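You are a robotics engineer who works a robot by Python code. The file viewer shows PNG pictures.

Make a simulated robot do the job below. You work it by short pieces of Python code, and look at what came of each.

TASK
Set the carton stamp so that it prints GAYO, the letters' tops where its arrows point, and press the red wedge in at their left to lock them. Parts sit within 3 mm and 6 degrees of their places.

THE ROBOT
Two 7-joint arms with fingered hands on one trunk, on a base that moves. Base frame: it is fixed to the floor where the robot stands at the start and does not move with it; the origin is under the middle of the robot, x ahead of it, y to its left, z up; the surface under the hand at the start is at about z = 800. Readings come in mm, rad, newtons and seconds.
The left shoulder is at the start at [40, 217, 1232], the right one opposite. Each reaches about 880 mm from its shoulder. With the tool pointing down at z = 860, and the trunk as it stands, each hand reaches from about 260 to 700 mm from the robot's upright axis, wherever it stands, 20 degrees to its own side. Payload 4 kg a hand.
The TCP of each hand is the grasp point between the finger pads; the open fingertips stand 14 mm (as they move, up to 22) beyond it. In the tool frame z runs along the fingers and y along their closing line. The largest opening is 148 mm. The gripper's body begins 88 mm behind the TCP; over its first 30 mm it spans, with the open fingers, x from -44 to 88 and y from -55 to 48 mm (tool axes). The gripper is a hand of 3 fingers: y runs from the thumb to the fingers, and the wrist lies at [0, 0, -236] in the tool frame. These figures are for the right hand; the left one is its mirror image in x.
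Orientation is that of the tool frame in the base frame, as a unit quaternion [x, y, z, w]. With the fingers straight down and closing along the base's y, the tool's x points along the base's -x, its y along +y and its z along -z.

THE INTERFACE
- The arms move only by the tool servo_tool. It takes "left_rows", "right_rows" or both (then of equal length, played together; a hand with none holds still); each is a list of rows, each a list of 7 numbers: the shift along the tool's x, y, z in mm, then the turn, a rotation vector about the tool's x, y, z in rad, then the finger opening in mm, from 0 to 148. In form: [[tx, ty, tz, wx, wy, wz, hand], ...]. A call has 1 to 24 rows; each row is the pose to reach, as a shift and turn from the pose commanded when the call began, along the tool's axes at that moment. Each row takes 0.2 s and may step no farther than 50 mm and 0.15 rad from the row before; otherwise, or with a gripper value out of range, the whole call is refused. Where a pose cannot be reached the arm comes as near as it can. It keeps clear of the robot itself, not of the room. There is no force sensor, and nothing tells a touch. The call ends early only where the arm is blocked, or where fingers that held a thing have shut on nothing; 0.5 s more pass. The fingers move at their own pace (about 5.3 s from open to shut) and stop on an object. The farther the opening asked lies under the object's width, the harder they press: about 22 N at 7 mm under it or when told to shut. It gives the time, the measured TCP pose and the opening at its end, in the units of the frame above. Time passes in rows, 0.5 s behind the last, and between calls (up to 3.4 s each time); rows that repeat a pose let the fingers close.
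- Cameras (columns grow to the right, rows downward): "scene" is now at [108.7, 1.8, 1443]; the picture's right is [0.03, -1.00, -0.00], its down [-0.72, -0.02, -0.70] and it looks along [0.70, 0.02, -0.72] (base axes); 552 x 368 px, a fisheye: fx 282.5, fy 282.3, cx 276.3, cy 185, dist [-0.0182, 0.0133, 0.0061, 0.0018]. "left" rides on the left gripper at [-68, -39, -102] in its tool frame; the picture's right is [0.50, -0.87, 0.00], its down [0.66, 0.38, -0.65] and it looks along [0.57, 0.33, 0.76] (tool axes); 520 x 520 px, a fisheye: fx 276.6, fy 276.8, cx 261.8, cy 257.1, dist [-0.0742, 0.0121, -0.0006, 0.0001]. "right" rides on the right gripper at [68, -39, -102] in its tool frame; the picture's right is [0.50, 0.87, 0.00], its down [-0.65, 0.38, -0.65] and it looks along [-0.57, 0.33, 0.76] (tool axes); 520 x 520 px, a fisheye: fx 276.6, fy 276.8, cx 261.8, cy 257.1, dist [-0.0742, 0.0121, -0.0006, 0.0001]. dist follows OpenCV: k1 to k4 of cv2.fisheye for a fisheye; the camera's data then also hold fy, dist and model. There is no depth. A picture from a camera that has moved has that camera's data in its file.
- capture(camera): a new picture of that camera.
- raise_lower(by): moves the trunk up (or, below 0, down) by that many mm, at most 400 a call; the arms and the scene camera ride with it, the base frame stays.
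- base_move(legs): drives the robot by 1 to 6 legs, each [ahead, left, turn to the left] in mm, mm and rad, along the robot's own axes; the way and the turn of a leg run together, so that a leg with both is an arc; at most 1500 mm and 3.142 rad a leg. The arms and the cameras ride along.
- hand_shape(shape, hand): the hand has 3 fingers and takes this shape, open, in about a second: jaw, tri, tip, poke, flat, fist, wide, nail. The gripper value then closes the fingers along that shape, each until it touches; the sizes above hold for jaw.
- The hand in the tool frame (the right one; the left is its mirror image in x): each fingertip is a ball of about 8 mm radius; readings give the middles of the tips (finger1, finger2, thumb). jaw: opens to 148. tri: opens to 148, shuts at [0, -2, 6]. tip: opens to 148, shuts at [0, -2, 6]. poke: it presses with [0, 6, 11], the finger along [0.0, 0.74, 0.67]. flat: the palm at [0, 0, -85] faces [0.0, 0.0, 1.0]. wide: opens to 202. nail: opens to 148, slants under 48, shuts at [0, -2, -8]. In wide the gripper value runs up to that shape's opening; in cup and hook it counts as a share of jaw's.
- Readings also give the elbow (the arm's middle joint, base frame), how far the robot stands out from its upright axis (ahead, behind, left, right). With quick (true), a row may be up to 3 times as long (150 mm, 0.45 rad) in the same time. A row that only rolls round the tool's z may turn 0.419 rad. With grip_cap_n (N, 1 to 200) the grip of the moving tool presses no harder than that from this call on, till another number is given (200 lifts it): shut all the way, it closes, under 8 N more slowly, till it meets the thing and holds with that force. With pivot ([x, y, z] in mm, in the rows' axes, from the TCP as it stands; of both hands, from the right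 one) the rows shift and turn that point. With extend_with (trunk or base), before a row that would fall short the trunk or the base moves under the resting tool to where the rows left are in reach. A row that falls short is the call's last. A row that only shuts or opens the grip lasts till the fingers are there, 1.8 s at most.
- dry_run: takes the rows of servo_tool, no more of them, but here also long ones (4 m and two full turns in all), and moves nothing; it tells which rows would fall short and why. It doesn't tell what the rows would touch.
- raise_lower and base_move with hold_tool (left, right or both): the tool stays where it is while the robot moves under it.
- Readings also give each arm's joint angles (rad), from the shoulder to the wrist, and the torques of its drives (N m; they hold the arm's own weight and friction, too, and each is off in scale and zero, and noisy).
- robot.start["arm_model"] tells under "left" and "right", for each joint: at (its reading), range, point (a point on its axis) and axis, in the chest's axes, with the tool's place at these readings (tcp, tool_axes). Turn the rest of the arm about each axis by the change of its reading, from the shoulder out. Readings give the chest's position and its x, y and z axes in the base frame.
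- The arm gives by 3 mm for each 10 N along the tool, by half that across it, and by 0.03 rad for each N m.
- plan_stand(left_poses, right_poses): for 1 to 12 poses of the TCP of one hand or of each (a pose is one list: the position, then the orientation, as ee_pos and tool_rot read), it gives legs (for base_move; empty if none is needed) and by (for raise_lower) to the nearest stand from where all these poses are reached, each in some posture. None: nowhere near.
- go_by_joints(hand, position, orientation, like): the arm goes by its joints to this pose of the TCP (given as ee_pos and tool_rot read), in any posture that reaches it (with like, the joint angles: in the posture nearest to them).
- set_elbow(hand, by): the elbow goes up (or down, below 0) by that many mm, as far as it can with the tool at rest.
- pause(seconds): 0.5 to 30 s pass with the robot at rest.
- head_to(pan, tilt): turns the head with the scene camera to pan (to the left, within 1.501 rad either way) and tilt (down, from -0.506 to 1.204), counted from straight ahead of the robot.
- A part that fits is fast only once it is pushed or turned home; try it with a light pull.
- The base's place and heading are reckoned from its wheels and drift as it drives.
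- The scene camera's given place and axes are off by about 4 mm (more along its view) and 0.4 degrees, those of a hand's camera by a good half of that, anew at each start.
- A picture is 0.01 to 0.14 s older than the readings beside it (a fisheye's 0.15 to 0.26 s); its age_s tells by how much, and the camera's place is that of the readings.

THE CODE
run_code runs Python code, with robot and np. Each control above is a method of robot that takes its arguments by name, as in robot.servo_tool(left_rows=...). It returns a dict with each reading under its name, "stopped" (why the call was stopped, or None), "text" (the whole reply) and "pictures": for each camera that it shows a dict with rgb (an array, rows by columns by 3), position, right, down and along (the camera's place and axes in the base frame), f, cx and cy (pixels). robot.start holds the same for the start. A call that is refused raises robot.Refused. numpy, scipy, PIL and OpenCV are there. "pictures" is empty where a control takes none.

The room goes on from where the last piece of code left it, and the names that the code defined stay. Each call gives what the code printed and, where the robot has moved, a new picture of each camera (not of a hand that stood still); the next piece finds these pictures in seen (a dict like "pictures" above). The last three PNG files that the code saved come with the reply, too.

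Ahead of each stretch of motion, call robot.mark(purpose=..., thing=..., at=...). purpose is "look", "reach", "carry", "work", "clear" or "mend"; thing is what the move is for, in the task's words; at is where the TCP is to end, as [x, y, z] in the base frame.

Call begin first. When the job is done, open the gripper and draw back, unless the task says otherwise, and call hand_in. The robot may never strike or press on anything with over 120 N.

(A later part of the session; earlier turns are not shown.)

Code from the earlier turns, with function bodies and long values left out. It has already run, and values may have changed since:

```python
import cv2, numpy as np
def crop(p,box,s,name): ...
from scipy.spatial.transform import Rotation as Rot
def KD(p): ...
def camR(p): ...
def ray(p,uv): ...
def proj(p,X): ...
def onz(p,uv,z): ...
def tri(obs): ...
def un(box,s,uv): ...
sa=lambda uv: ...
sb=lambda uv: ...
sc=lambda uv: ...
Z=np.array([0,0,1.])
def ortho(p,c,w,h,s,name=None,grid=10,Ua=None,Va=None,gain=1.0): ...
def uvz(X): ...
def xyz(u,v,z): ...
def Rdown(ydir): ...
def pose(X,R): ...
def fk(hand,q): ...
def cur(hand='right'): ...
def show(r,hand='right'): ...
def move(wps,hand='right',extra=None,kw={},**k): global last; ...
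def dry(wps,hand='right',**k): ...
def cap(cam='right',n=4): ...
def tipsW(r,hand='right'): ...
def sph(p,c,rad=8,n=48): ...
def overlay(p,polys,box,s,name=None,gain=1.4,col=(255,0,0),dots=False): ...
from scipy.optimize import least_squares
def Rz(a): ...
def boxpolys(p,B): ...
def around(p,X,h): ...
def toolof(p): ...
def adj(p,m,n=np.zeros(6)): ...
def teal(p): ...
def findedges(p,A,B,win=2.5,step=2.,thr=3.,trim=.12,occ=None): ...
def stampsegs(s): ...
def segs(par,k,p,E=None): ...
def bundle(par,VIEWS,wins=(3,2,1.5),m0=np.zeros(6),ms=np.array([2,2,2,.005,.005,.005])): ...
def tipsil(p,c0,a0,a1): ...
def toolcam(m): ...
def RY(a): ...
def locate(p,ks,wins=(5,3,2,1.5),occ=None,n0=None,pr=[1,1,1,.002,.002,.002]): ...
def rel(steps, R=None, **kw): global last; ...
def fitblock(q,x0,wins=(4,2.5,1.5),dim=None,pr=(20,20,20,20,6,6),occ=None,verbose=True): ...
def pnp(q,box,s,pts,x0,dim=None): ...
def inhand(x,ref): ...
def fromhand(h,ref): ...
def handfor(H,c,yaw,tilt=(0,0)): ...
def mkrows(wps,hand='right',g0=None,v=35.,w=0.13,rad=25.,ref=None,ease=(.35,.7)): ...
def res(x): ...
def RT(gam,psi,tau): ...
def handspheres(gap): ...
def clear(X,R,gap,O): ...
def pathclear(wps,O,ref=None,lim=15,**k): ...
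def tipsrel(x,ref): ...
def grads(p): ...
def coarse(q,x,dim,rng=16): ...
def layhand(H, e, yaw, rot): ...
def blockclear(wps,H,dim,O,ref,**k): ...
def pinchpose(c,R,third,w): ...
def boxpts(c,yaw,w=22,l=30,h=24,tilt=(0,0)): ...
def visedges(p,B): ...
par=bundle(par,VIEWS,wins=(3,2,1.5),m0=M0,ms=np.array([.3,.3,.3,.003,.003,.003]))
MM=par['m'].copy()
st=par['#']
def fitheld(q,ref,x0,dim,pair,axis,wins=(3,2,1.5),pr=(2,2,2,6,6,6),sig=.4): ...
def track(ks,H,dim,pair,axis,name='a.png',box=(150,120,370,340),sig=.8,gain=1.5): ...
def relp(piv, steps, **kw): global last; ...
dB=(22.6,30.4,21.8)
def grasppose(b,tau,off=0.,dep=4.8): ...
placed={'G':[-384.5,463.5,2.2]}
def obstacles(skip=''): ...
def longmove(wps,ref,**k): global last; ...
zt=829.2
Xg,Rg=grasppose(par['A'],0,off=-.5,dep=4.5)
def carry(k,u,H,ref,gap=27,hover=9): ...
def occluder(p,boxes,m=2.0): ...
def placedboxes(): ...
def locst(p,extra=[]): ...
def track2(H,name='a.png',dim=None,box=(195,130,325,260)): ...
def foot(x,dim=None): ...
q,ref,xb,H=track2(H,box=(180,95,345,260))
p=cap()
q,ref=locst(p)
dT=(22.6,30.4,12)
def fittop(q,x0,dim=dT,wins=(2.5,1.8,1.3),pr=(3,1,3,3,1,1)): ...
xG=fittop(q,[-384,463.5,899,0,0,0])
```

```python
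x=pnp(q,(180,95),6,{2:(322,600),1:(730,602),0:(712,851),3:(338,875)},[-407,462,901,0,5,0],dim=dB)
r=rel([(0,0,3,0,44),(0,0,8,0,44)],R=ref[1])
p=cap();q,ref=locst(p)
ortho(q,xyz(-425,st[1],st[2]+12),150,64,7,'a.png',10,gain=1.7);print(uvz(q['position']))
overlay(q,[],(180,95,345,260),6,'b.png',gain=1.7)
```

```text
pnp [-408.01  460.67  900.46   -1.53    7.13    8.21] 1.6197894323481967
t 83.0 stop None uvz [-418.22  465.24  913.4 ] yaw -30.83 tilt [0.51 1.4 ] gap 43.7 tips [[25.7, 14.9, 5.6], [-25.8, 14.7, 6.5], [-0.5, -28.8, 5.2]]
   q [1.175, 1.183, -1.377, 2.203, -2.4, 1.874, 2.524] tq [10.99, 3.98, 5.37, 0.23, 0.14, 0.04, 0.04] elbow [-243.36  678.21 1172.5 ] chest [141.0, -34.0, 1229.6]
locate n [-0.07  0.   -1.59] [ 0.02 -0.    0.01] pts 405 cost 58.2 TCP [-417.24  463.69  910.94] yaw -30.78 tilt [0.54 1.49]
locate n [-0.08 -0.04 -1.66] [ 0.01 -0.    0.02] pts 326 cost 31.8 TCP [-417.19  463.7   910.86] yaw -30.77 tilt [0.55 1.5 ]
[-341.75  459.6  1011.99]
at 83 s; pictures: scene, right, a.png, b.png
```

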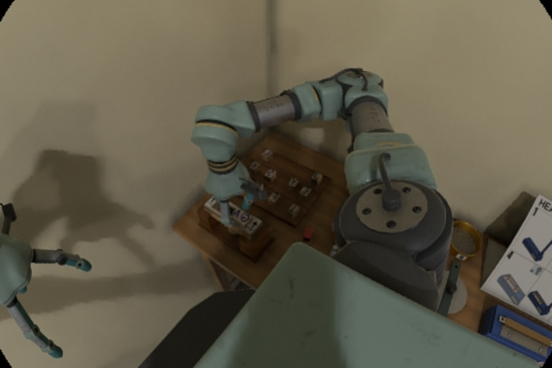

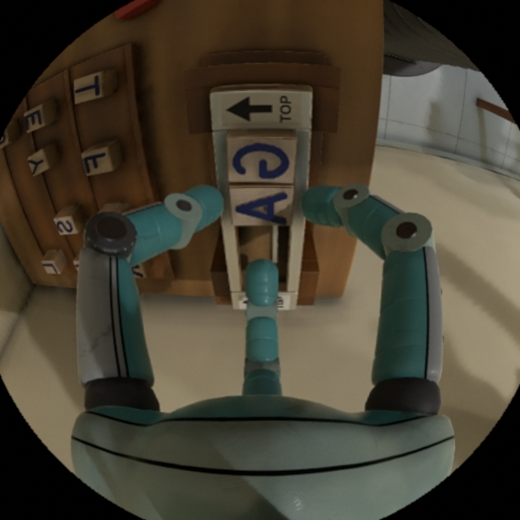

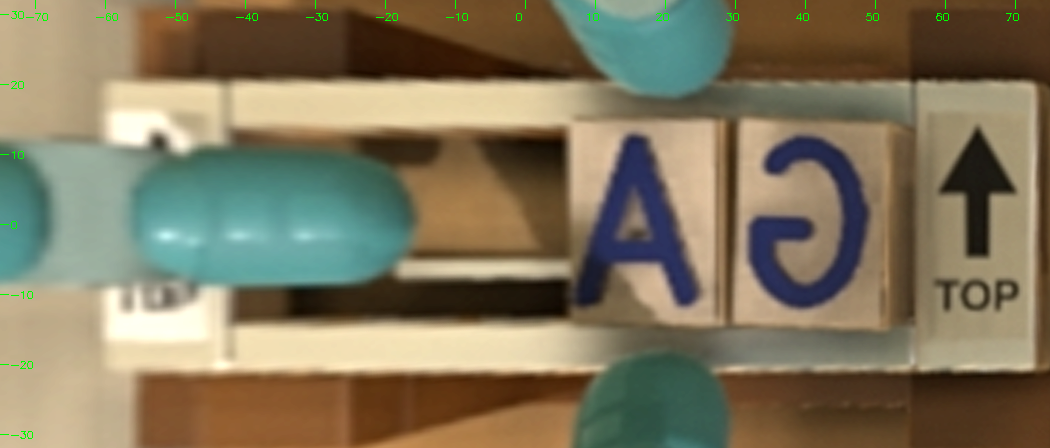

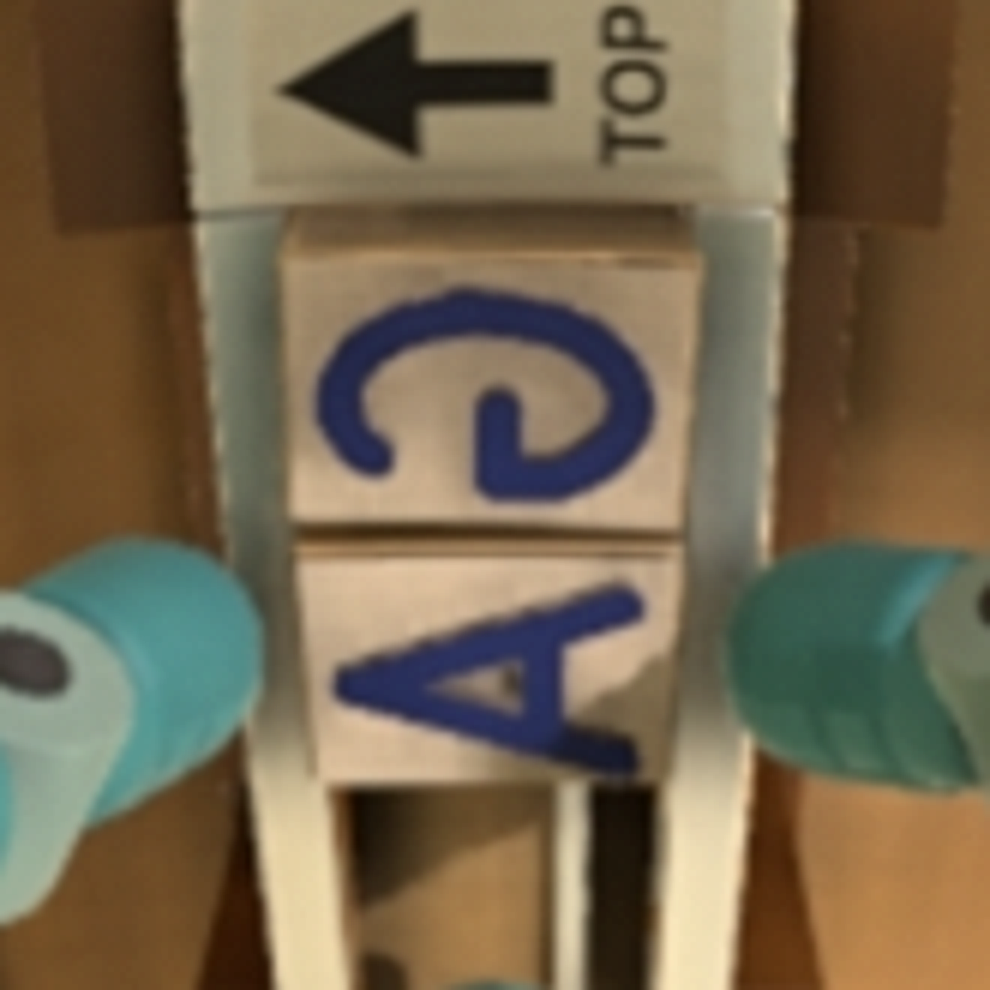

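```python
xG=fittop(q,[-384,463.5,899,0,0,0]);xA=fittop(q,[-407.8,463.8,899,0,0,0])
placed['G']=[-384,463.5,-1];placed['A']=[-407.6,463.8,0]
def goto(k,tau,off,dep,gap=45,ks='',hover=20):
    global q,ref,xb,Xg,Rg
    O=obstacles();Xg,Rg=grasppose(par[k],tau,off,dep);print(uvz(Xg),{a:v for a,v in clear(Xg,Rg,gap,O).items() if v[0]<20})
    a=uvz(ref[0]);b=uvz(Xg)
    wps=[(xyz(a[0],a[1],928),ref[1],gap),(xyz(a[0]+(b[0]-a[0])*.5,550,922),Rg,gap),(Xg+(hover+22)*Z,Rg,gap),(Xg+hover*Z,Rg,gap)]
    pathclear(wps,O,ref=ref,rad=14);return wps
wps=goto('Y',0,-.5,4.2);dry(wps,ref=ref)
robot.mark(purpose='reach',thing='letter Y',at=Xg.tolist())
r=move(wps,ref=ref,v=24,rad=14,ease=(.3,.6,.85))
p=cap();q,ref=locate(p,'YSFEO',wins=(6,4,2,1.5));print('aim',uvz(Xg+20*Z))
a=par['Y'];xb,B=fitblock(q,coarse(q,[a[0],a[1],zt,a[2],0,0],dB,8),dim=dB,wins=(3,2,1.5),pr=(3,3,.5,4,.3,.3));tipsrel(xb,ref)
overlay(q,boxpolys(q,B),(170,130,350,310),5.5,'a.png',dots=True,gain=2)
```

```text
top [-383.77  463.37  898.73   -1.44   -0.02    1.24] 148
top [-409.52  463.79  896.53   -0.11   -0.11   -1.32] 120
[-395.85  677.18  831.  ] {'table': (18.9, 'f1_2'), 'board': (6.7, 'f1_2'), 'Y': (2.6, 'f1_2'), 'S': (0.2, 'f2_2'), 'E': (14.4, 'f1_2')}
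{'stamp': (10.5, 'f1_2'), 'Y': (9.1, 'f1_2'), 'G': (5.6, 'f1_2'), 'A': (3.8, 'f1_2')}
every row is in reach
right fingertips at the last pose, as now bent (base frame): [[753.0, -72.0, 848.0], [795.0, -45.0, 848.0], [798.0, -96.0, 849.0]]
t 86.3 stop None uvz [-395.61  679.93  853.2 ] yaw -22.66 tilt [0.45 0.38] gap 45.2 tips [[25.9, 15.1, 6.3], [-26.3, 15.1, 6.5], [-0.2, -29.9, 6.0]]
   q [0.986, 1.496, -1.398, 1.735, -2.089, 1.393, 1.831] tq [6.76, 8.61, 5.02, 0.04, -0.03, -0.06, 0.08] elbow [-137.78  709.69 1202.8 ] chest [142.2, -34.9, 1229.1]
locate n [-0.55  0.72  0.5 ] [-0.14  0.01 -0.  ] pts 313 cost 33.1 TCP [-395.77  678.75  854.03] yaw -22.60 tilt [0.44 0.41]
aim [-395.85  677.18  851.  ]
block [-381.99  678.66  830.1     6.95    0.02    0.28] pts 151 cost 10.7 bottom [-382.04  678.67  818.45]
tips in block frame [[1.4, -24.1, 17.6], [-44.0, 1.7, 17.0], [0.9, 27.9, 18.2]]
at 86 s; pictures: scene, right, a.png
```

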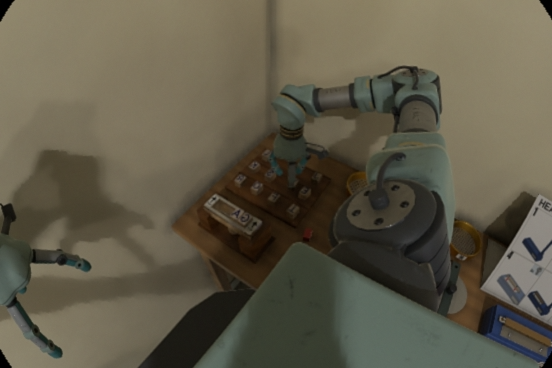

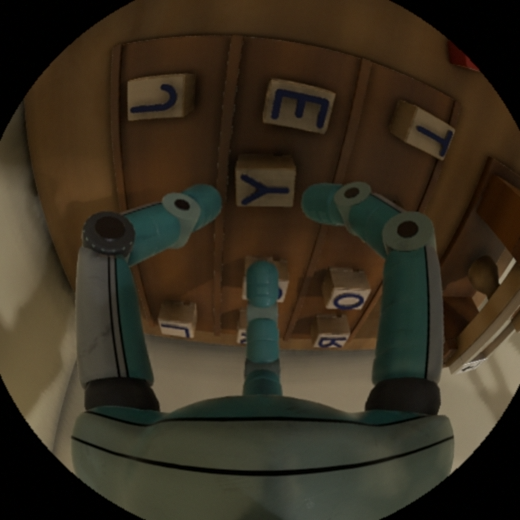

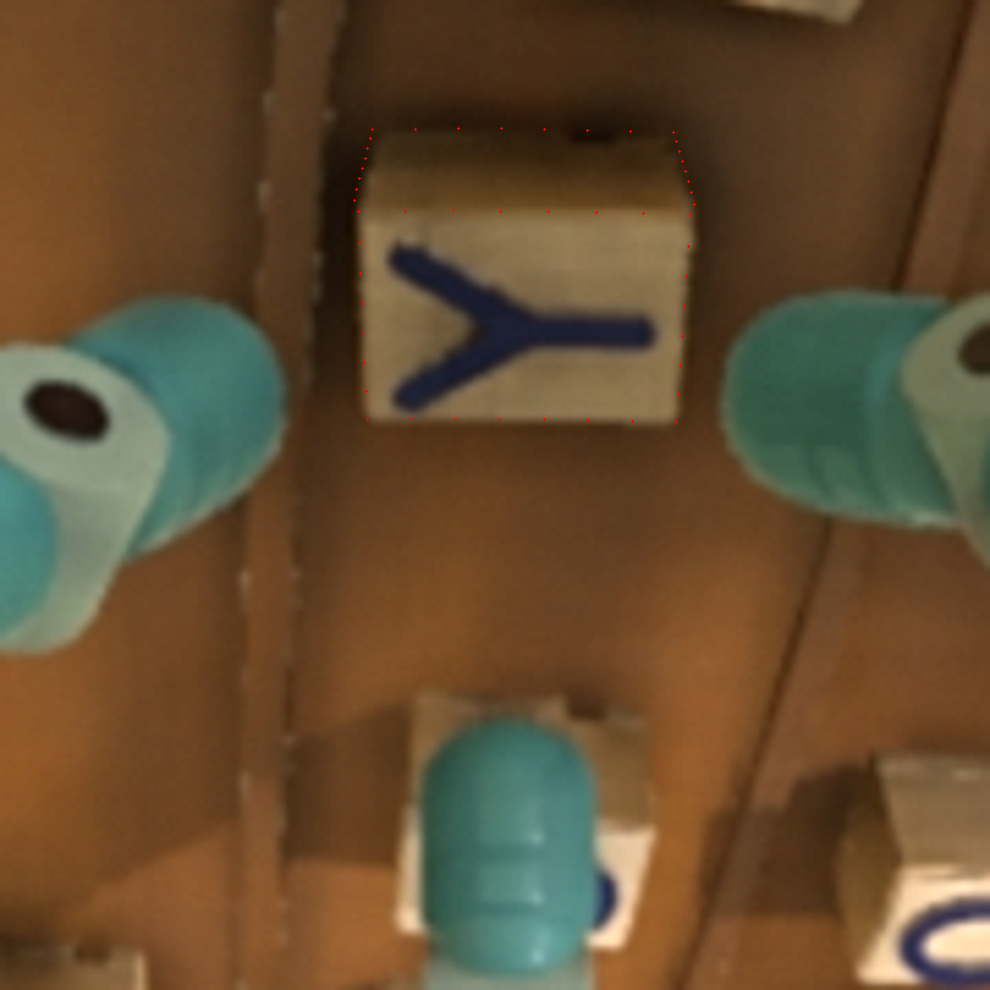

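```python
par['Y']=np.array([xb[0]-.3,xb[1],7.2]);zt=829.4
def down_and_pinch(k,tau,off,dep,ks,gap=45):
    global q,ref,xb,H
    Xg,Rg=grasppose(par[k],tau,off,dep);print({a:v for a,v in clear(Xg,Rg,gap,obstacles()).items() if v[0]<15})
    move([(Xg+12*Z,Rg,gap),(Xg,Rg,gap)],ref=ref,v=6,w=.06,rad=3)
    p=cap();q,ref=locate(p,k+ks);print('aim',uvz(Xg))
    xb,B=fitblock(q,coarse(q,xb,dB,8),dim=dB,wins=(3,2,1.5),pr=(3,3,.5,4,.3,.3));tipsrel(xb,ref)
    e=uvz(Xg-ref[0]);print('err',e)
    if np.abs(e).max()>2.2: return False
    H=inhand(xb,ref);rel([(*e,0,40),(*e,0,27),(*e,0,27),(*(e+2*Z),0,27),(*(e+7*Z),0,27)],R=ref[1],grip_cap_n=4)
    H=(H[0]+[-2,2,-1.5],H[1]);q,ref,xb,H=track(ks,H,dB,(0,2),1,'a.png',box=(190,150,330,290),sig=3);return True
down_and_pinch('Y',6,-.5,4.3,'SFEO')
```

```text
{'board': (6.6, 'th_2'), 'Y': (2.6, 'f1_2'), 'S': (5.6, 'f2_2'), 'E': (13.3, 'f1_2')}
t 88.1 stop None uvz [-396.29  675.89  831.4 ] yaw -22.66 tilt [-6.02 -0.76] gap 45.3 tips [[25.9, 15.1, 6.3], [-26.3, 15.1, 6.5], [-0.2, -29.9, 6.0]]
   q [0.908, 1.532, -1.428, 1.766, -2.033, 1.126, 1.937] tq [6.04, 9.41, 5.35, -0.17, 0.13, -0.12, -0.04] elbow [-127.66  714.43 1205.5 ] chest [142.0, -35.1, 1229.1]
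locate n [-2.41  0.56 -0.46] [-0.16  0.19 -0.12] pts 410 cost 54.1 TCP [-393.01  676.62  832.36] yaw -22.79 tilt [-5.82 -0.96]
aim [-394.98  677.06  832.42]
block [-380.24  679.05  831.3     5.82   -0.14    1.3 ] pts 194 cost 28.7 bottom [-380.5   679.02  819.65]
tips in block frame [[2.0, -26.8, -6.6], [-43.7, -1.9, -3.3], [0.6, 25.2, -6.5]]
err [-1.97  0.43  0.07]
t 90.3 stop None uvz [-395.9   676.54  839.1 ] yaw -22.66 tilt [-6.02 -0.76] gap 30.6 tips [[19.2, 12.9, 6.5], [-14.5, 7.9, 4.2], [-0.3, -23.5, 5.4]]
   q [0.918, 1.538, -1.417, 1.773, -2.033, 1.15, 1.925] tq [6.64, 9.67, 5.05, -0.38, 0.09, -0.06, -0.03] elbow [-126.8   712.71 1209.  ] chest [142.1, -35.1, 1229.1]
locate n [-0.72  1.37 -1.93] [-0.02  0.05  0.07] pts 188 cost 21.0 TCP [-398.46  676.26  836.93] yaw -22.65 tilt [-5.92 -0.86]
held [-387.63  677.05  835.21    4.05   -0.44   -0.36] pts 155 cost 5.2 bottom [-387.49  676.89  813.41]
in hand [ 9.81 -4.94  0.58] moved [0.92 0.24 2.36] turned [-0.56 -1.73 -1.91]
tips in block frame [[-0.2, -20.2, -5.9], [-27.7, -0.6, -0.6], [-1.3, 21.1, -4.7]]
at 90 s; pictures: scene, right, a.png
```

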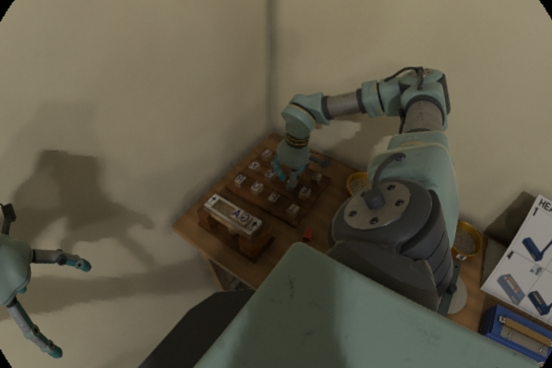

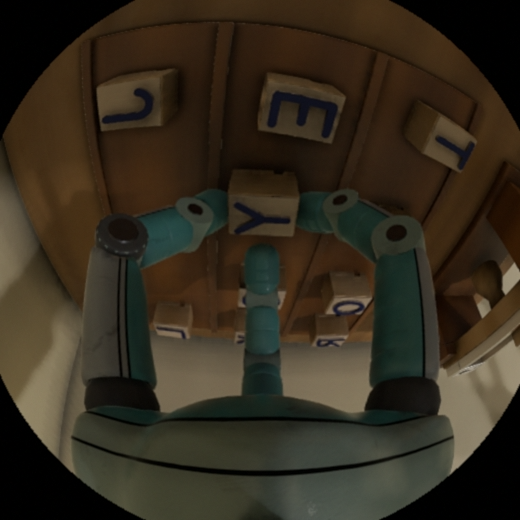

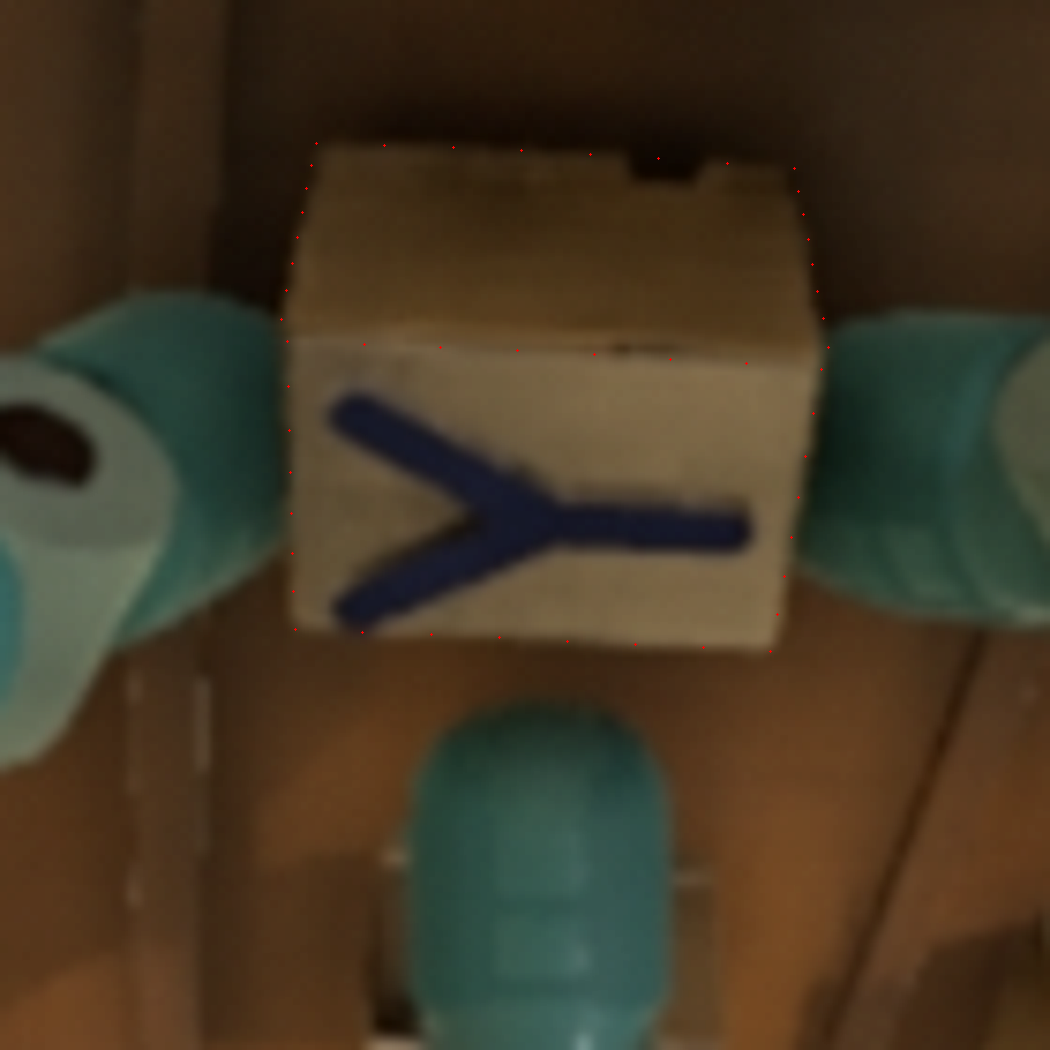

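```python
robot.mark(purpose='carry',thing='letter Y',at=xyz(-441,463.5,905).tolist())
carry('Y',-435,H,ref,hover=8)
q,ref,xb,H1=track2(H);q,ref,xb,H=track2(H1)
```

```text
{'board': (12.9, 'th_2'), 'S': (11.9, 'f2_2'), 'A': (10.6, 'f1_2')}
load {'table': 17.0, 'board': 4.8, 'stamp': 8.0, 'cradle': 19.5, 'A': 5.1}
17 every row is in reach
right fingertips at the last pose, as 
t 94.1 stop None uvz [-443.59  463.65  919.8 ] yaw -26.57 tilt [-6.58  0.05] gap 30.6 tips [[20.5, 11.7, 6.3], [-14.5, 7.9, 4.2], [-0.3, -23.5, 5.4]]
   q [1.189, 1.204, -1.374, 2.215, -2.423, 1.761, 2.499] tq [10.23, 3.3, 4.63, 0.95, -0.03, -0.15, 0.08] elbow [-240.37  680.21 1176.3 ] chest [141.9, -34.4, 1229.1]
aim [-445.85  463.39  918.13]
locate n [-1.34  0.85 -0.8 ] [ 0.01  0.02 -0.09] pts 347 cost 55.7 TCP [-443.77  463.35  920.  ] yaw -26.58 tilt [-6.6   0.09]
locate n [-1.34  0.85 -0.8 ] [ 0.01  0.02 -0.09] pts 347 cost 55.7 TCP [-443.77  463.35  920.  ] yaw -26.58 tilt [-6.6   0.09]
locate n [-1.81  0.17 -0.83] [ 0.02  0.03 -0.09] pts 234 cost 13.4 TCP [-442.95  463.35  919.98] yaw -26.57 tilt [-6.6   0.09]
HELD [-432.18  463.63  917.41    1.02    0.17    2.44] pts 130 cost 4.1 foot rel slot [-433.11    0.27    9.08]
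moved [-0.09 -0.2   0.73] turned [0.11 2.14 0.92]
tips in block frame [[1.4, -19.9, -5.1], [-27.6, -0.4, -0.9], [-0.7, 20.9, -4.1]]
locate n [-1.33  0.86 -0.81] [ 0.01  0.03 -0.09] pts 349 cost 56.9 TCP [-443.77  463.35  919.98] yaw -26.58 tilt [-6.6   0.09]
locate n [-1.33  0.86 -0.81] [ 0.01  0.03 -0.09] pts 349 cost 56.9 TCP [-443.77  463.35  919.98] yaw -26.58 tilt [-6.6   0.09]
locate n [-1.8   0.18 -0.83] [ 0.01  0.03 -0.09] pts 233 cost 12.8 TCP [-442.95  463.35  919.96] yaw -26.57 tilt [-6.6   0.09]
HELD [-432.4   463.65  917.13    1.36   -0.11    2.73] pts 128 cost 3.3 foot rel slot [-433.44    0.18    8.8 ]
moved [-0.17  0.06  0.29] turned [-0.27  0.3   0.33]
tips in block frame [[1.6, -19.9, -4.9], [-27.4, -0.3, -0.7], [-0.4, 20.9, -3.7]]
at 94 s; pictures: scene, right, a.png
```

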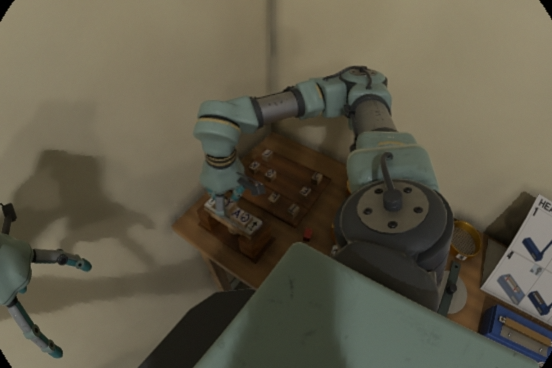

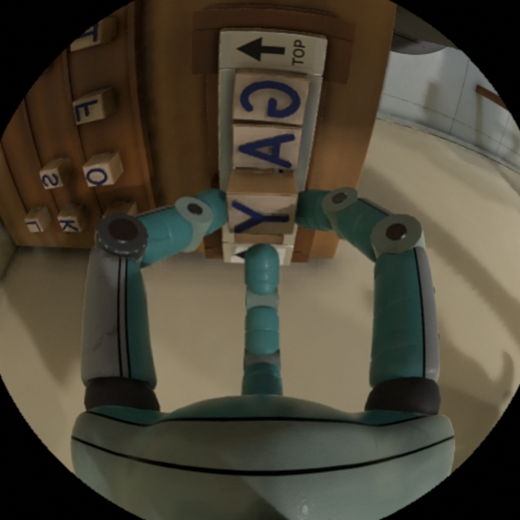

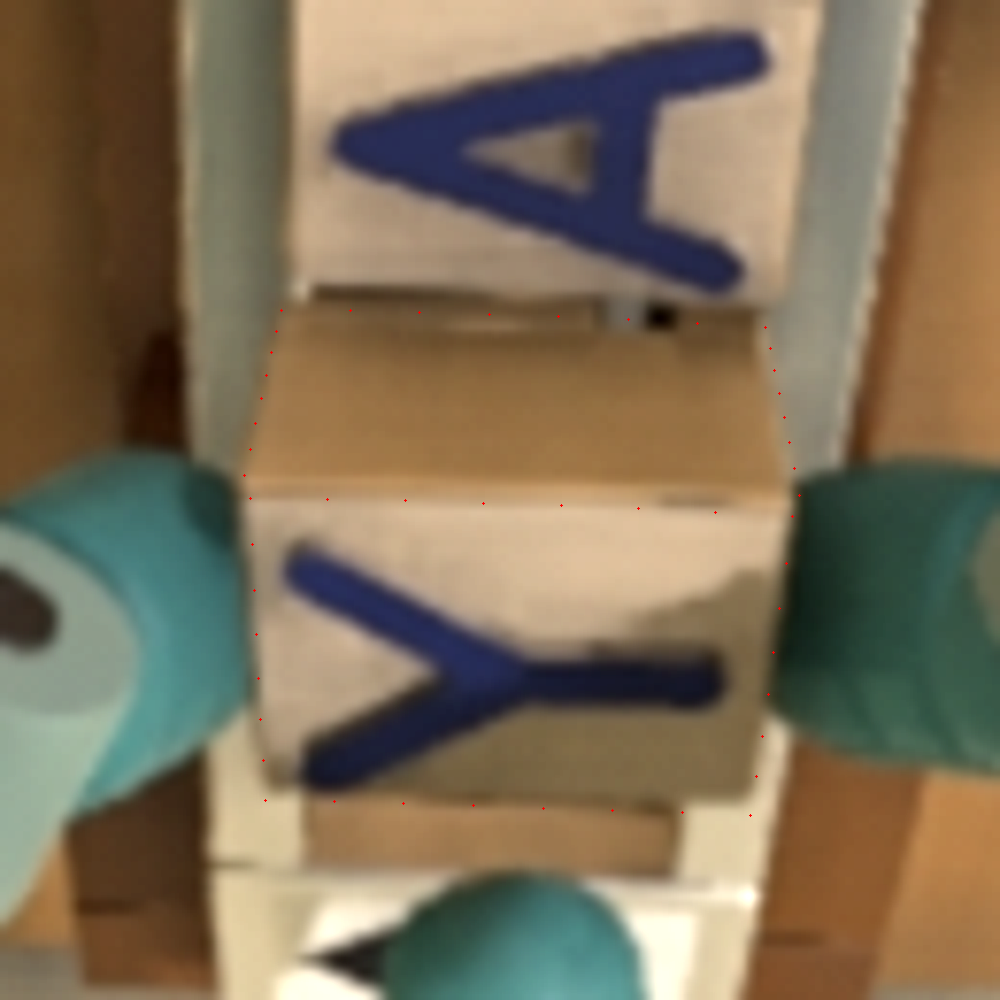

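```python
x=pnp(q,(195,130),1000/130,{2:(250,497),1:(787,510),0:(752,799),3:(265,790),6:(281,304),5:(765,312)},xb,dim=dB)
x2,B=fitheld(q,ref,x,dB,(0,2),1,wins=(1.1,),sig=3);tipsrel(x2,ref);H=inhand(x2,ref)
Xt,Rt=handfor(H,[-433.3,st[1],st[2]+21.8+1.5],0)
r=move([(Xt+3*Z,Rt,27),(Xt,Rt,27)],ref=ref,v=2.5,w=.04,rad=1);print('aim',uvz(Xt))
q,ref,xb,H=track2(H)
```

```text
pnp [-432.63  463.67  916.14    2.22   -0.29    1.04] 0.3102211052935891
held [-432.75  463.59  916.19    2.56   -0.71    0.48] pts 93 cost 1.7 bottom [-432.93  463.32  894.39]
tips in block frame [[1.3, -19.9, -4.3], [-27.1, 0.3, 1.3], [0.3, 21.0, -2.5]]
t 95.4 stop None uvz [-444.83  466.08  914.3 ] yaw -29.48 tilt [-6.21  0.97] gap 30.6 tips [[20.5, 11.7, 6.3], [-14.5, 7.9, 4.2], [-0.3, -23.5, 5.4]]
   q [1.178, 1.19, -1.379, 2.204, -2.445, 1.775, 2.545] tq [10.26, 4.46, 5.02, 0.68, -0.05, -0.13, 0.05] elbow [-240.2   679.97 1174.7 ] chest [141.3, -34.3, 1229.1]
aim [-443.53  463.6   913.53]
locate n [-2.19  1.17 -0.68] [0.05 0.05 0.05] pts 366 cost 62.7 TCP [-443.85  463.84  914.13] yaw -29.31 tilt [-6.21  0.96]
locate n [-2.19  1.17 -0.68] [0.05 0.05 0.05] pts 366 cost 62.7 TCP [-443.85  463.84  914.13] yaw -29.31 tilt [-6.21  0.96]
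locate n [-2.25  1.13 -0.65] [0.07 0.04 0.04] pts 245 cost 12.1 TCP [-443.81  463.84  914.19] yaw -29.31 tilt [-6.23  0.96]
HELD [-433.38  463.77  910.82   -0.05   -0.78    0.01] pts 106 cost 2.3 foot rel slot [-433.39    0.05    2.47]
moved [ 0.07 -0.23 -0.35] turned [-0.65 -0.15  0.19]
tips in block frame [[1.0, -20.0, -4.8], [-27.3, 0.3, 1.0], [0.1, 20.9, -2.6]]
at 95 s; pictures: scene, right, a.png
```

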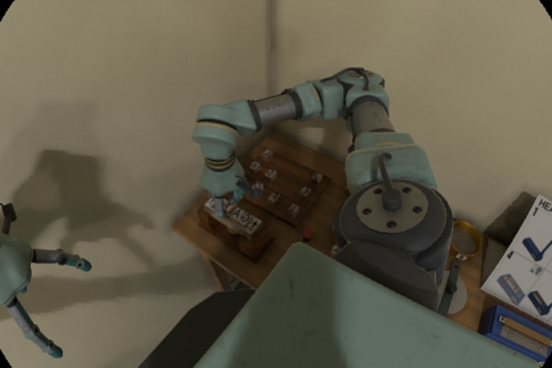

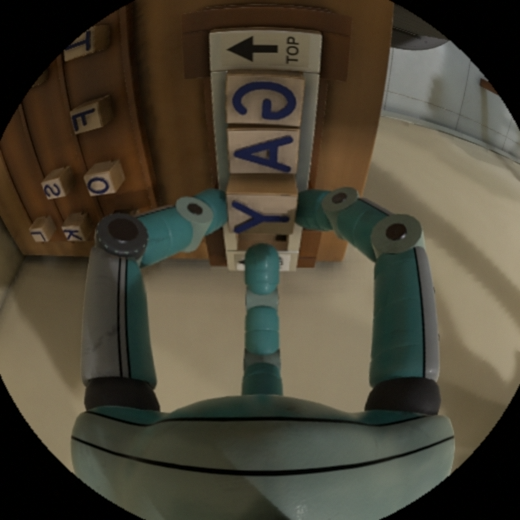

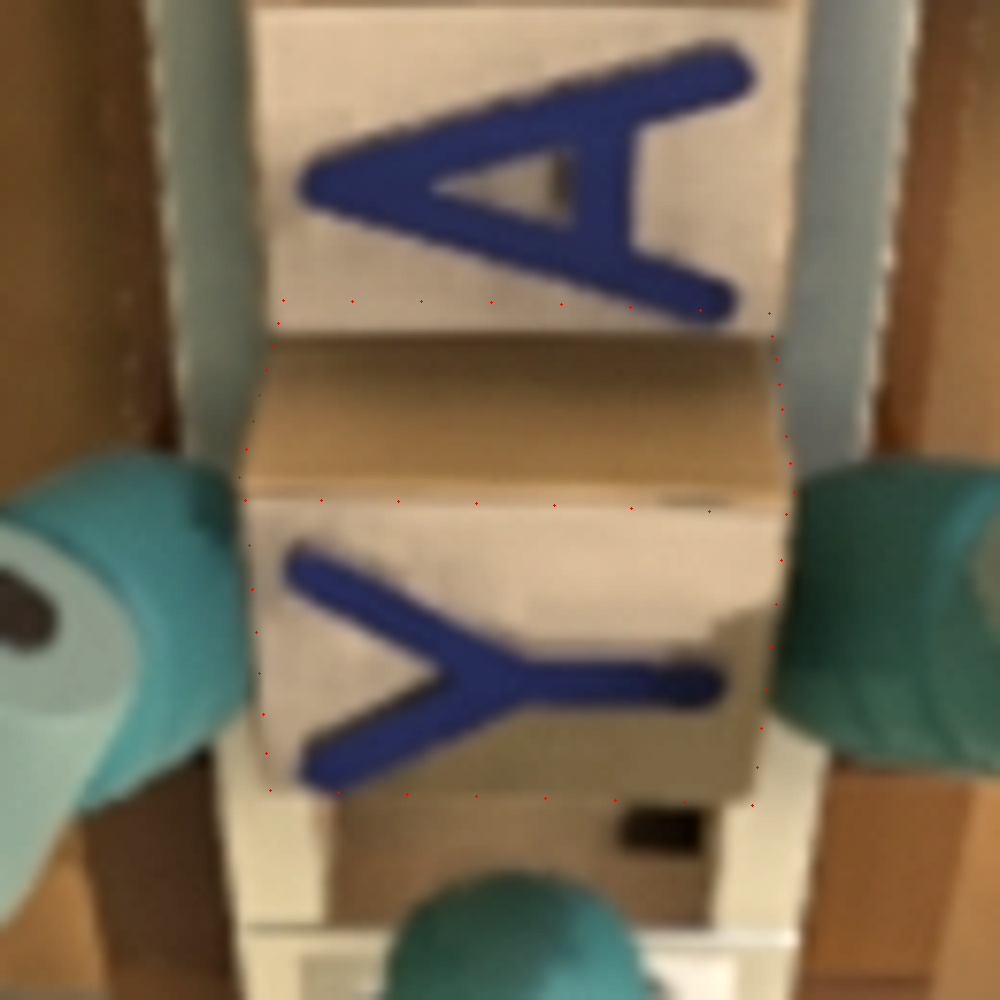

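```python
r=relp(foot(xb),[(0,0,-1.2,0,0,0,27),(0,0,-3.2,0,0,0,27),(0,0,-5.2,0,0,0,27),(1.5,0,-6.5,0,0,0,27),(3.5,0,-7,0,0,0,27),(5,0,-7,0,0,0,27)])
q,ref,xb,H=track2(H,box=(180,85,345,250))
```

```text
t 96.9 stop None uvz [-440.93  465.42  906.3 ] yaw -29.26 tilt [-6.21  0.96] gap 30.6 tips [[20.5, 11.7, 6.3], [-14.5, 7.9, 4.2], [-0.3, -23.5, 5.4]]
   q [1.154, 1.196, -1.381, 2.213, -2.459, 1.756, 2.56] tq [10.82, 4.63, 5.27, 0.6, -0.01, 0.1, 0.09] elbow [-239.44  679.77 1170.1 ] chest [141.2, -34.2, 1229.1]
locate n [-0.02 -0.17 -2.07] [ 0.04 -0.    0.07] pts 338 cost 45.1 TCP [-439.63  464.    905.66] yaw -29.25 tilt [-6.29  0.9 ]
locate n [-0.02 -0.17 -2.07] [ 0.04 -0.    0.07] pts 338 cost 45.1 TCP [-439.63  464.    905.66] yaw -29.25 tilt [-6.29  0.9 ]
locate n [-0.06 -0.17 -2.05] [ 0.03 -0.01  0.07] pts 271 cost 11.6 TCP [-439.62  463.98  905.69] yaw -29.24 tilt [-6.3   0.91]
HELD [-429.13  463.8   902.47    0.81   -2.02    0.97] pts 91 cost 1.0 foot rel slot [-429.5    -0.39   -5.86]
moved [ 0.09  0.08 -0.18] turned [-1.19  0.91  0.79]
tips in block frame [[0.8, -19.7, -5.4], [-27.4, 0.7, 0.4], [0.4, 21.0, -2.3]]
at 97 s; pictures: scene, right, a.png
```

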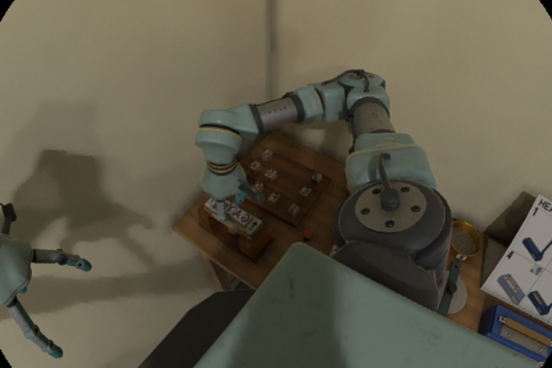

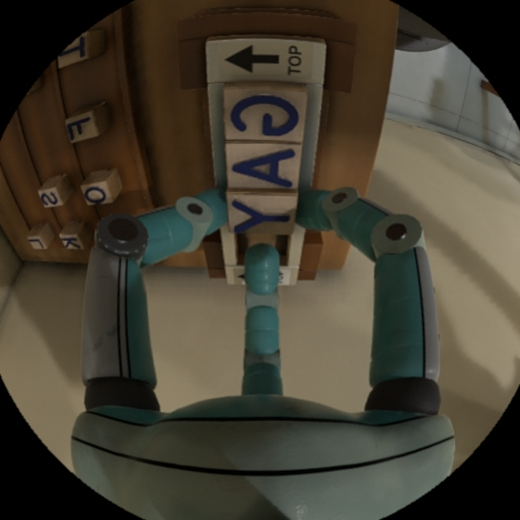

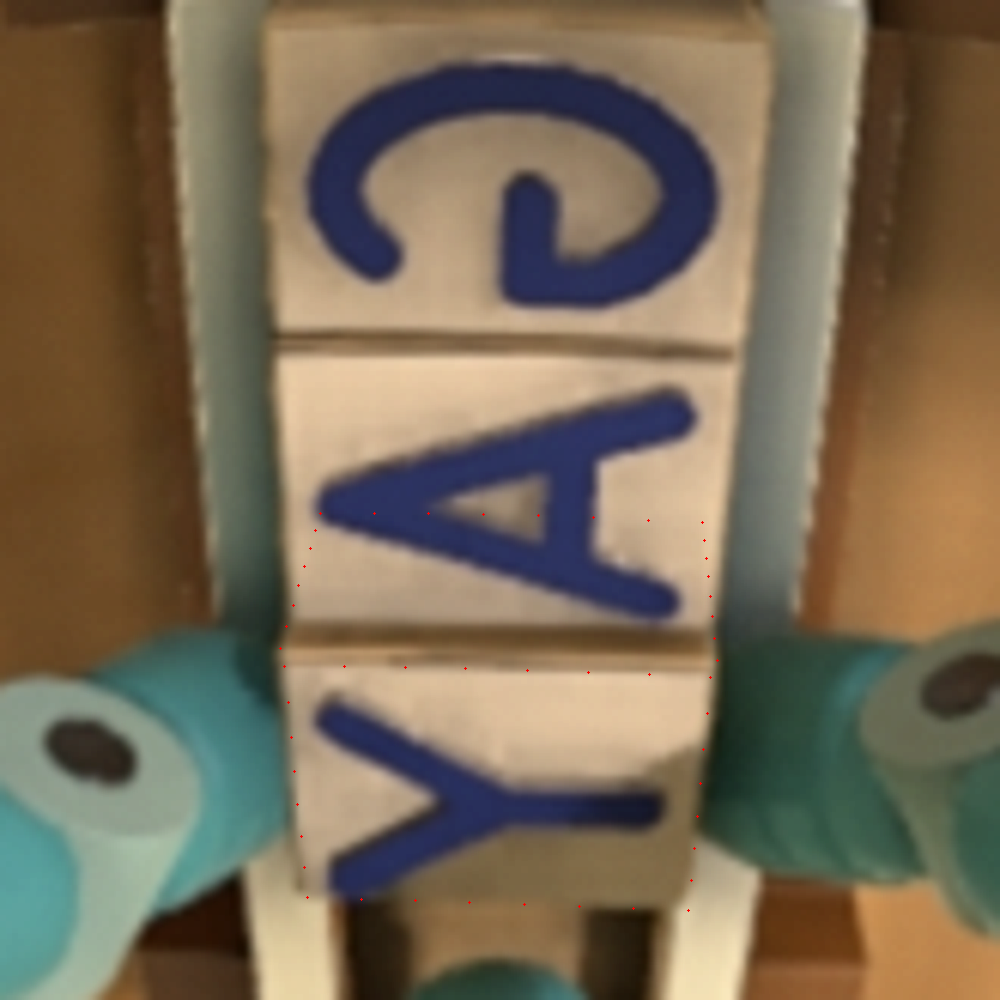

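```python
robot.mark(purpose='clear',thing='letter Y',at=(ref[0]+22*Z).tolist())
r=rel([(0,0,0,0,44),(0,0,3,0,44),(0,0,10,0,44)],R=ref[1])
placed.update({'G':[-383.8,463.5,0],'A':[-406.4,463.6,0],'Y':[-429,463.5,0]})
p=cap();q,ref=locst(p)
ortho(q,xyz(-425,st[1],st[2]+12),150,64,7,'a.png',10,gain=1.7);print(uvz(q['position']))
O=obstacles()
for tau in (8,10,12,14,16,20):
  for off in (0,2):
    Xg,Rg=grasppose(par['O'],tau,off,4.3);print(tau,off,{a:v for a,v in clear(Xg,Rg,43,O).items() if v[0]<10})
```

```text
t 98.8 stop None uvz [-440.1   464.78  916.9 ] yaw -29.36 tilt [-6.22  1.12] gap 43.7 tips [[25.5, 15.7, 5.8], [-25.5, 14.9, 5.5], [0.1, -29.7, 6.4]]
   q [1.175, 1.199, -1.372, 2.224, -2.449, 1.782, 2.552] tq [10.6, 4.3, 5.14, 1.1, 0.11, 0.03, -0.03] elbow [-242.16  680.66 1174.3 ] chest [141.2, -34.3, 1229.1]
locate n [-2.75  0.46 -1.83] [0.11 0.04 0.05] pts 439 cost 76.3 TCP [-438.58  463.39  913.93] yaw -29.27 tilt [-6.31  0.95]
locate n [-2.83  0.39 -1.68] [0.15 0.   0.05] pts 311 cost 25.9 TCP [-438.55  463.37  914.17] yaw -29.27 tilt [-6.36  0.95]
[-351.45  462.46 1005.54]
8 0 {'board': (6.6, 'th_2'), 'O': (1.7, 'f1_2'), 'S': (1.1, 'th_1'), 'R': (-5.2, 'f2_2')}
8 2 {'board': (6.6, 'th_2'), 'O': (1.7, 'f1_2'), 'S': (1.0, 'th_1'), 'R': (-3.9, 'f2_2')}
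10 0 {'board': (6.5, 'th_2'), 'O': (1.7, 'f1_2'), 'S': (0.7, 'th_1'), 'R': (-3.7, 'f2_2')}
10 2 {'board': (6.5, 'th_2'), 'O': (1.7, 'f1_2'), 'S': (0.7, 'th_1'), 'R': (-2.5, 'f2_2')}
12 0 {'board': (6.4, 'th_2'), 'O': (1.7, 'f1_2'), 'S': (0.4, 'th_1'), 'R': (-2.9, 'f2_2')}
12 2 {'board': (6.4, 'th_2'), 'O': (1.7, 'f1_2'), 'S': (0.4, 'th_1'), 'R': (-1.1, 'f2_2')}
14 0 {'board': (6.4, 'th_2'), 'O': (1.7, 'f1_2'), 'S': (0.1, 'th_1'), 'R': (-1.9, 'f2_2')}
14 2 {'board': (6.4, 'th_2'), 'O': (1.7, 'f1_2'), 'S': (0.1, 'th_1'), 'R': (-0.2, 'f2_2')}
16 0 {'board': (6.3, 'th_2'), 'O': (1.7, 'f1_2'), 'S': (-0.2, 'th_1'), 'R': (-0.7, 'f2_2')}
16 2 {'board': (6.3, 'th_2'), 'O': (1.7, 'f1_2'), 'S': (-0.2, 'th_1'), 'R': (0.9, 'f2_2')}
20 0 {'board': (6.2, 'th_2'), 'O': (1.7, 'f1_2'), 'S': (-0.8, 'th_1'), 'R': (2.0, 'f2_2')}
20 2 {'board': (6.2, 'th_2'), 'O': (1.7, 'f1_2'), 'S': (-0.8, 'th_1'), 'R': (3.4, 'f2_2')}
at 99 s; pictures: scene, right, a.png
```

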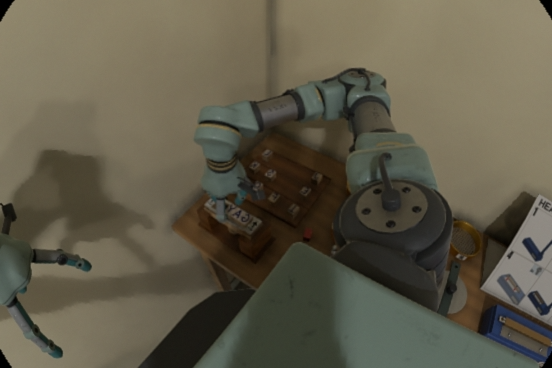

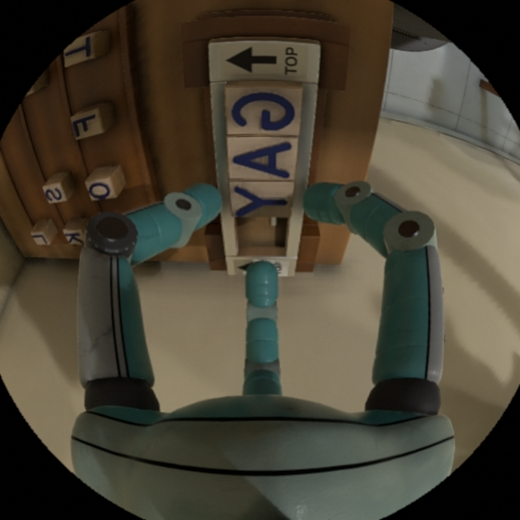

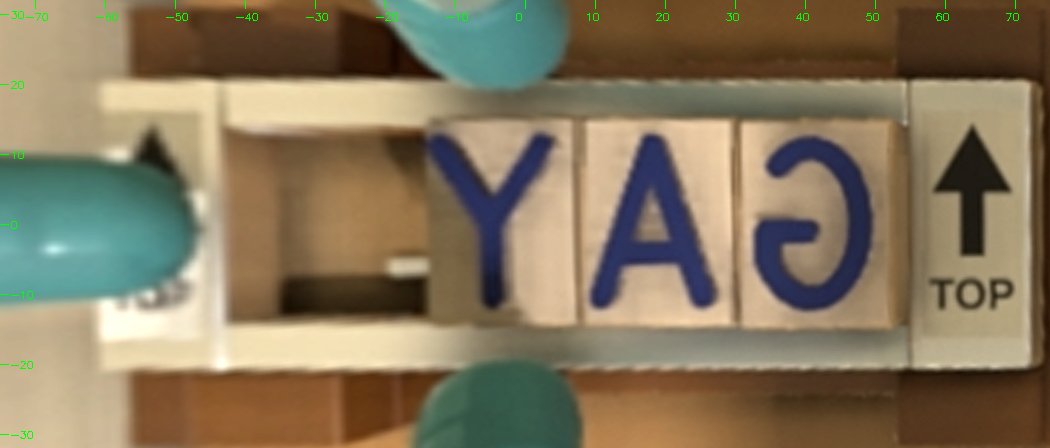

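```python
placed.update({'G':[-383.6,463.5,0],'A':[-405.8,463.6,0],'Y':[-428,463.6,0]})
wps=goto('O',19,1,4.3,gap=44);dry(wps,ref=ref)
robot.mark(purpose='reach',thing='letter O',at=Xg.tolist())
O=obstacles();m=min(min(v[0] for k,v in clear(ref[0]+ref[1]@w[:3],ref[1]@Rot.from_rotvec(w[3:6]).as_matrix(),w[6],O).items()) for w in mkrows(wps,ref=ref,v=3,w=.03,rad=14));print(m);assert m>2
r=move(wps,ref=ref,v=22,rad=14,ease=(.3,.6,.85))
p=cap();q,ref=locate(p,'OSFK#',wins=(6,4,2,1.5),occ=occluder(adj(p,MM),placedboxes(),5));print('aim',uvz(Xg+20*Z))
a=par['O'];xb,B=fitblock(q,coarse(q,[a[0],a[1],zt,a[2],0,0],dB,8),dim=dB,wins=(3,2,1.5),pr=(3,3,.5,4,.3,.3));tipsrel(xb,ref)
overlay(q,boxpolys(q,B),(170,130,350,310),5.5,'a.png',dots=True,gain=2)
```

```text
[-469.72  605.85  835.  ] {'table': (18.4, 'th_2'), 'board': (6.1, 'th_2'), 'O': (2.2, 'f1_2'), 'S': (-1.0, 'th_1'), 'R': (1.8, 'f2_2')}
{'stamp': (12.2, 'f1_2'), 'O': (8.4, 'th_2'), 'S': (14.7, 'th_2'), 'A': (5.9, 'f1_2'), 'Y': (4.1, 'f1_2')}
every row is in reach
right fingertips at the last pose, as now bent (base frame): [[739.0, 36.0, 848.0], [785.0, 57.0, 862.0], [782.0, 7.0, 848.0]]
3.9
t 101.6 stop None uvz [-470.7   607.79  858.9 ] yaw -29.71 tilt [-18.23  -0.64] gap 43.7 tips [[25.5, 15.7, 5.8], [-25.5, 14.9, 5.5], [0.1, -29.7, 6.4]]
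   q [0.916, 1.445, -1.342, 1.923, -2.281, 1.08, 2.379] tq [7.01, 8.6, 4.88, 0.59, -0.14, -0.25, 0.1] elbow [-152.01  707.79 1190.3 ] chest [141.4, -35.9, 1229.3]
locate n [-1.53 -1.32  0.03] [-0.13  0.09 -0.05] pts 425 cost 60.2 TCP [-468.    607.07  858.31] yaw -29.79 tilt [-18.02  -0.6 ]
aim [-469.72  605.85  855.  ]
block [-460.85  606.36  829.89   -0.88   -0.13   -0.68] pts 159 cost 21.8 bottom [-460.71  606.34  818.24]
tips in block frame [[5.8, -25.3, 18.4], [-36.5, -0.9, 32.9], [4.1, 26.7, 17.6]]
at 102 s; pictures: scene, right, a.png
```

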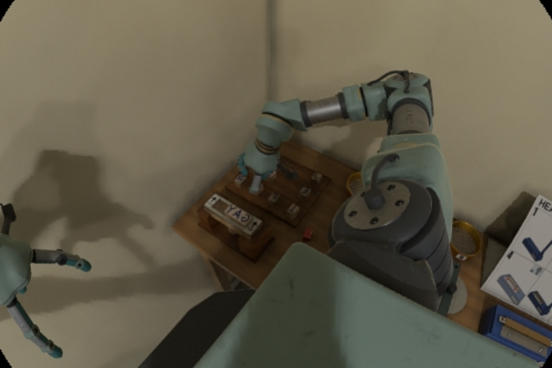

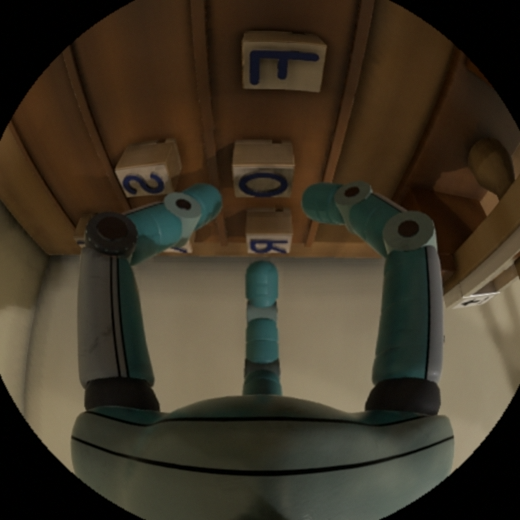

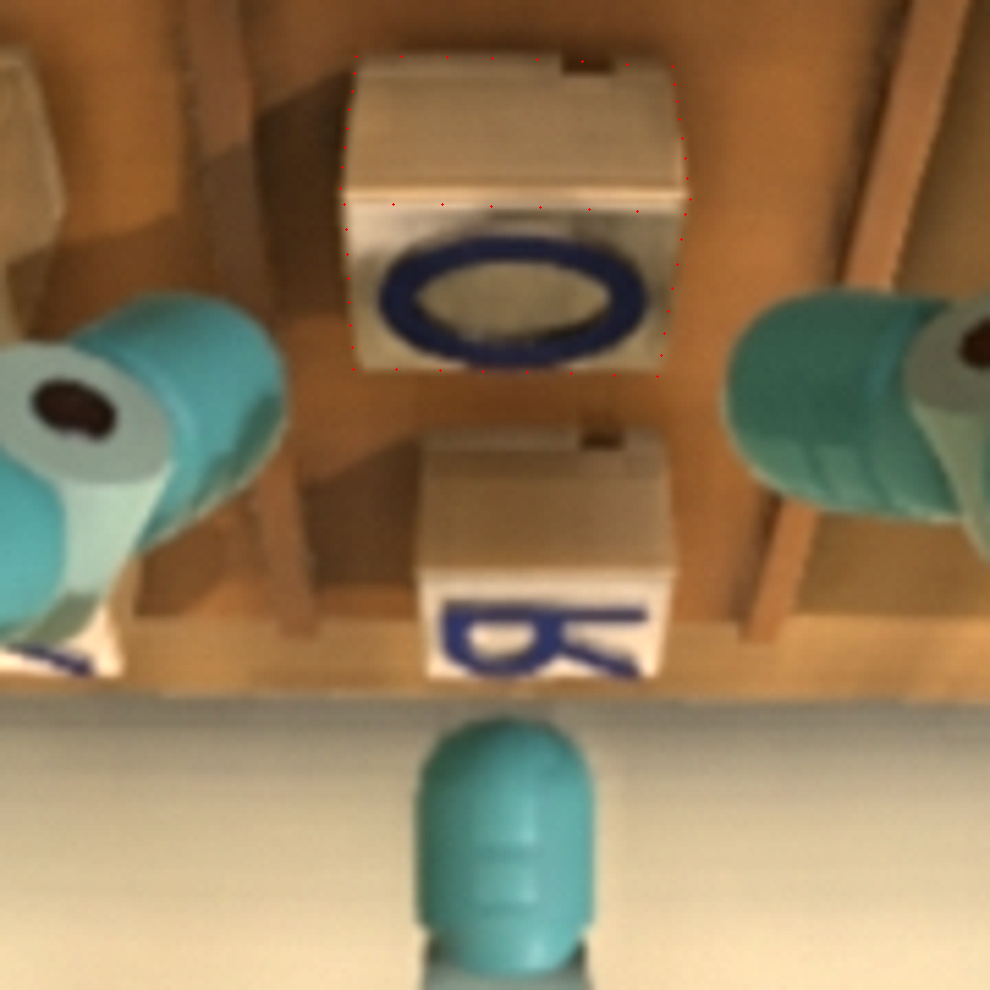

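```python
par['O']=np.array([-460.7,605.9,1.0]);zt=829.4
down_and_pinch('O',19,.5,4.5,'SFR',gap=44)
```

```text
{'board': (5.9, 'th_2'), 'O': (2.2, 'f1_2'), 'S': (-0.8, 'th_1'), 'R': (1.1, 'f2_2')}
t 103.2 stop None uvz [-472.36  605.64  834.9 ] yaw -30.24 tilt [-18.79  -0.36] gap 43.7 tips [[25.5, 15.7, 5.8], [-25.5, 14.9, 5.5], [0.1, -29.7, 6.4]]
   q [0.869, 1.412, -1.354, 1.892, -2.325, 1.016, 2.443] tq [7.6, 8.06, 4.83, 0.71, -0.14, -0.27, 0.08] elbow [-160.9   709.08 1180.  ] chest [141.3, -35.9, 1229.3]
locate n [-0.81 -0.98 -0.84] [ 0.11 -0.11 -0.03] pts 416 cost 54.0 TCP [-470.51  605.01  833.93] yaw -30.28 tilt [-18.99  -0.41]
aim [-470.53  605.73  834.8 ]
block [-460.37  606.2   829.37   -0.07   -0.23   -0.3 ] pts 178 cost 16.5 bottom [-460.31  606.16  817.72]
tips in block frame [[1.9, -27.3, -5.7], [-39.8, -2.0, 9.4], [1.2, 24.7, -6.3]]
err [-0.02  0.71  0.87]
t 105.2 stop None uvz [-472.98  605.81  842.6 ] yaw -30.26 tilt [-18.86  -0.45] gap 33.2 tips [[20.7, 12.5, 5.4], [-14.9, 8.7, 4.0], [0.2, -24.4, 4.9]]
   q [0.88, 1.421, -1.346, 1.901, -2.314, 1.033, 2.428] tq [8.38, 9.15, 5.62, 0.58, 0.09, -0.13, -0.09] elbow [-158.47  707.38 1182.5 ] chest [141.4, -35.9, 1229.3]
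locate n [ 0.63  1.96 -3.18] [-0.02 -0.14  0.01] pts 189 cost 24.0 TCP [-476.01  605.68  838.8 ] yaw -30.22 tilt [-18.89  -0.33]
held [-466.74  604.99  835.51   -2.37    0.99   -0.82] pts 113 cost 2.3 bottom [-466.43  605.36  813.72]
in hand [ 8.95 -4.13  0.05] moved [1.84 0.26 0.62] turned [ 1.13 -0.4  -2.32]
tips in block frame [[1.2, -20.3, -5.3], [-26.8, -0.8, 5.6], [-0.6, 21.8, -5.8]]
at 105 s; pictures: scene, right, a.png
```

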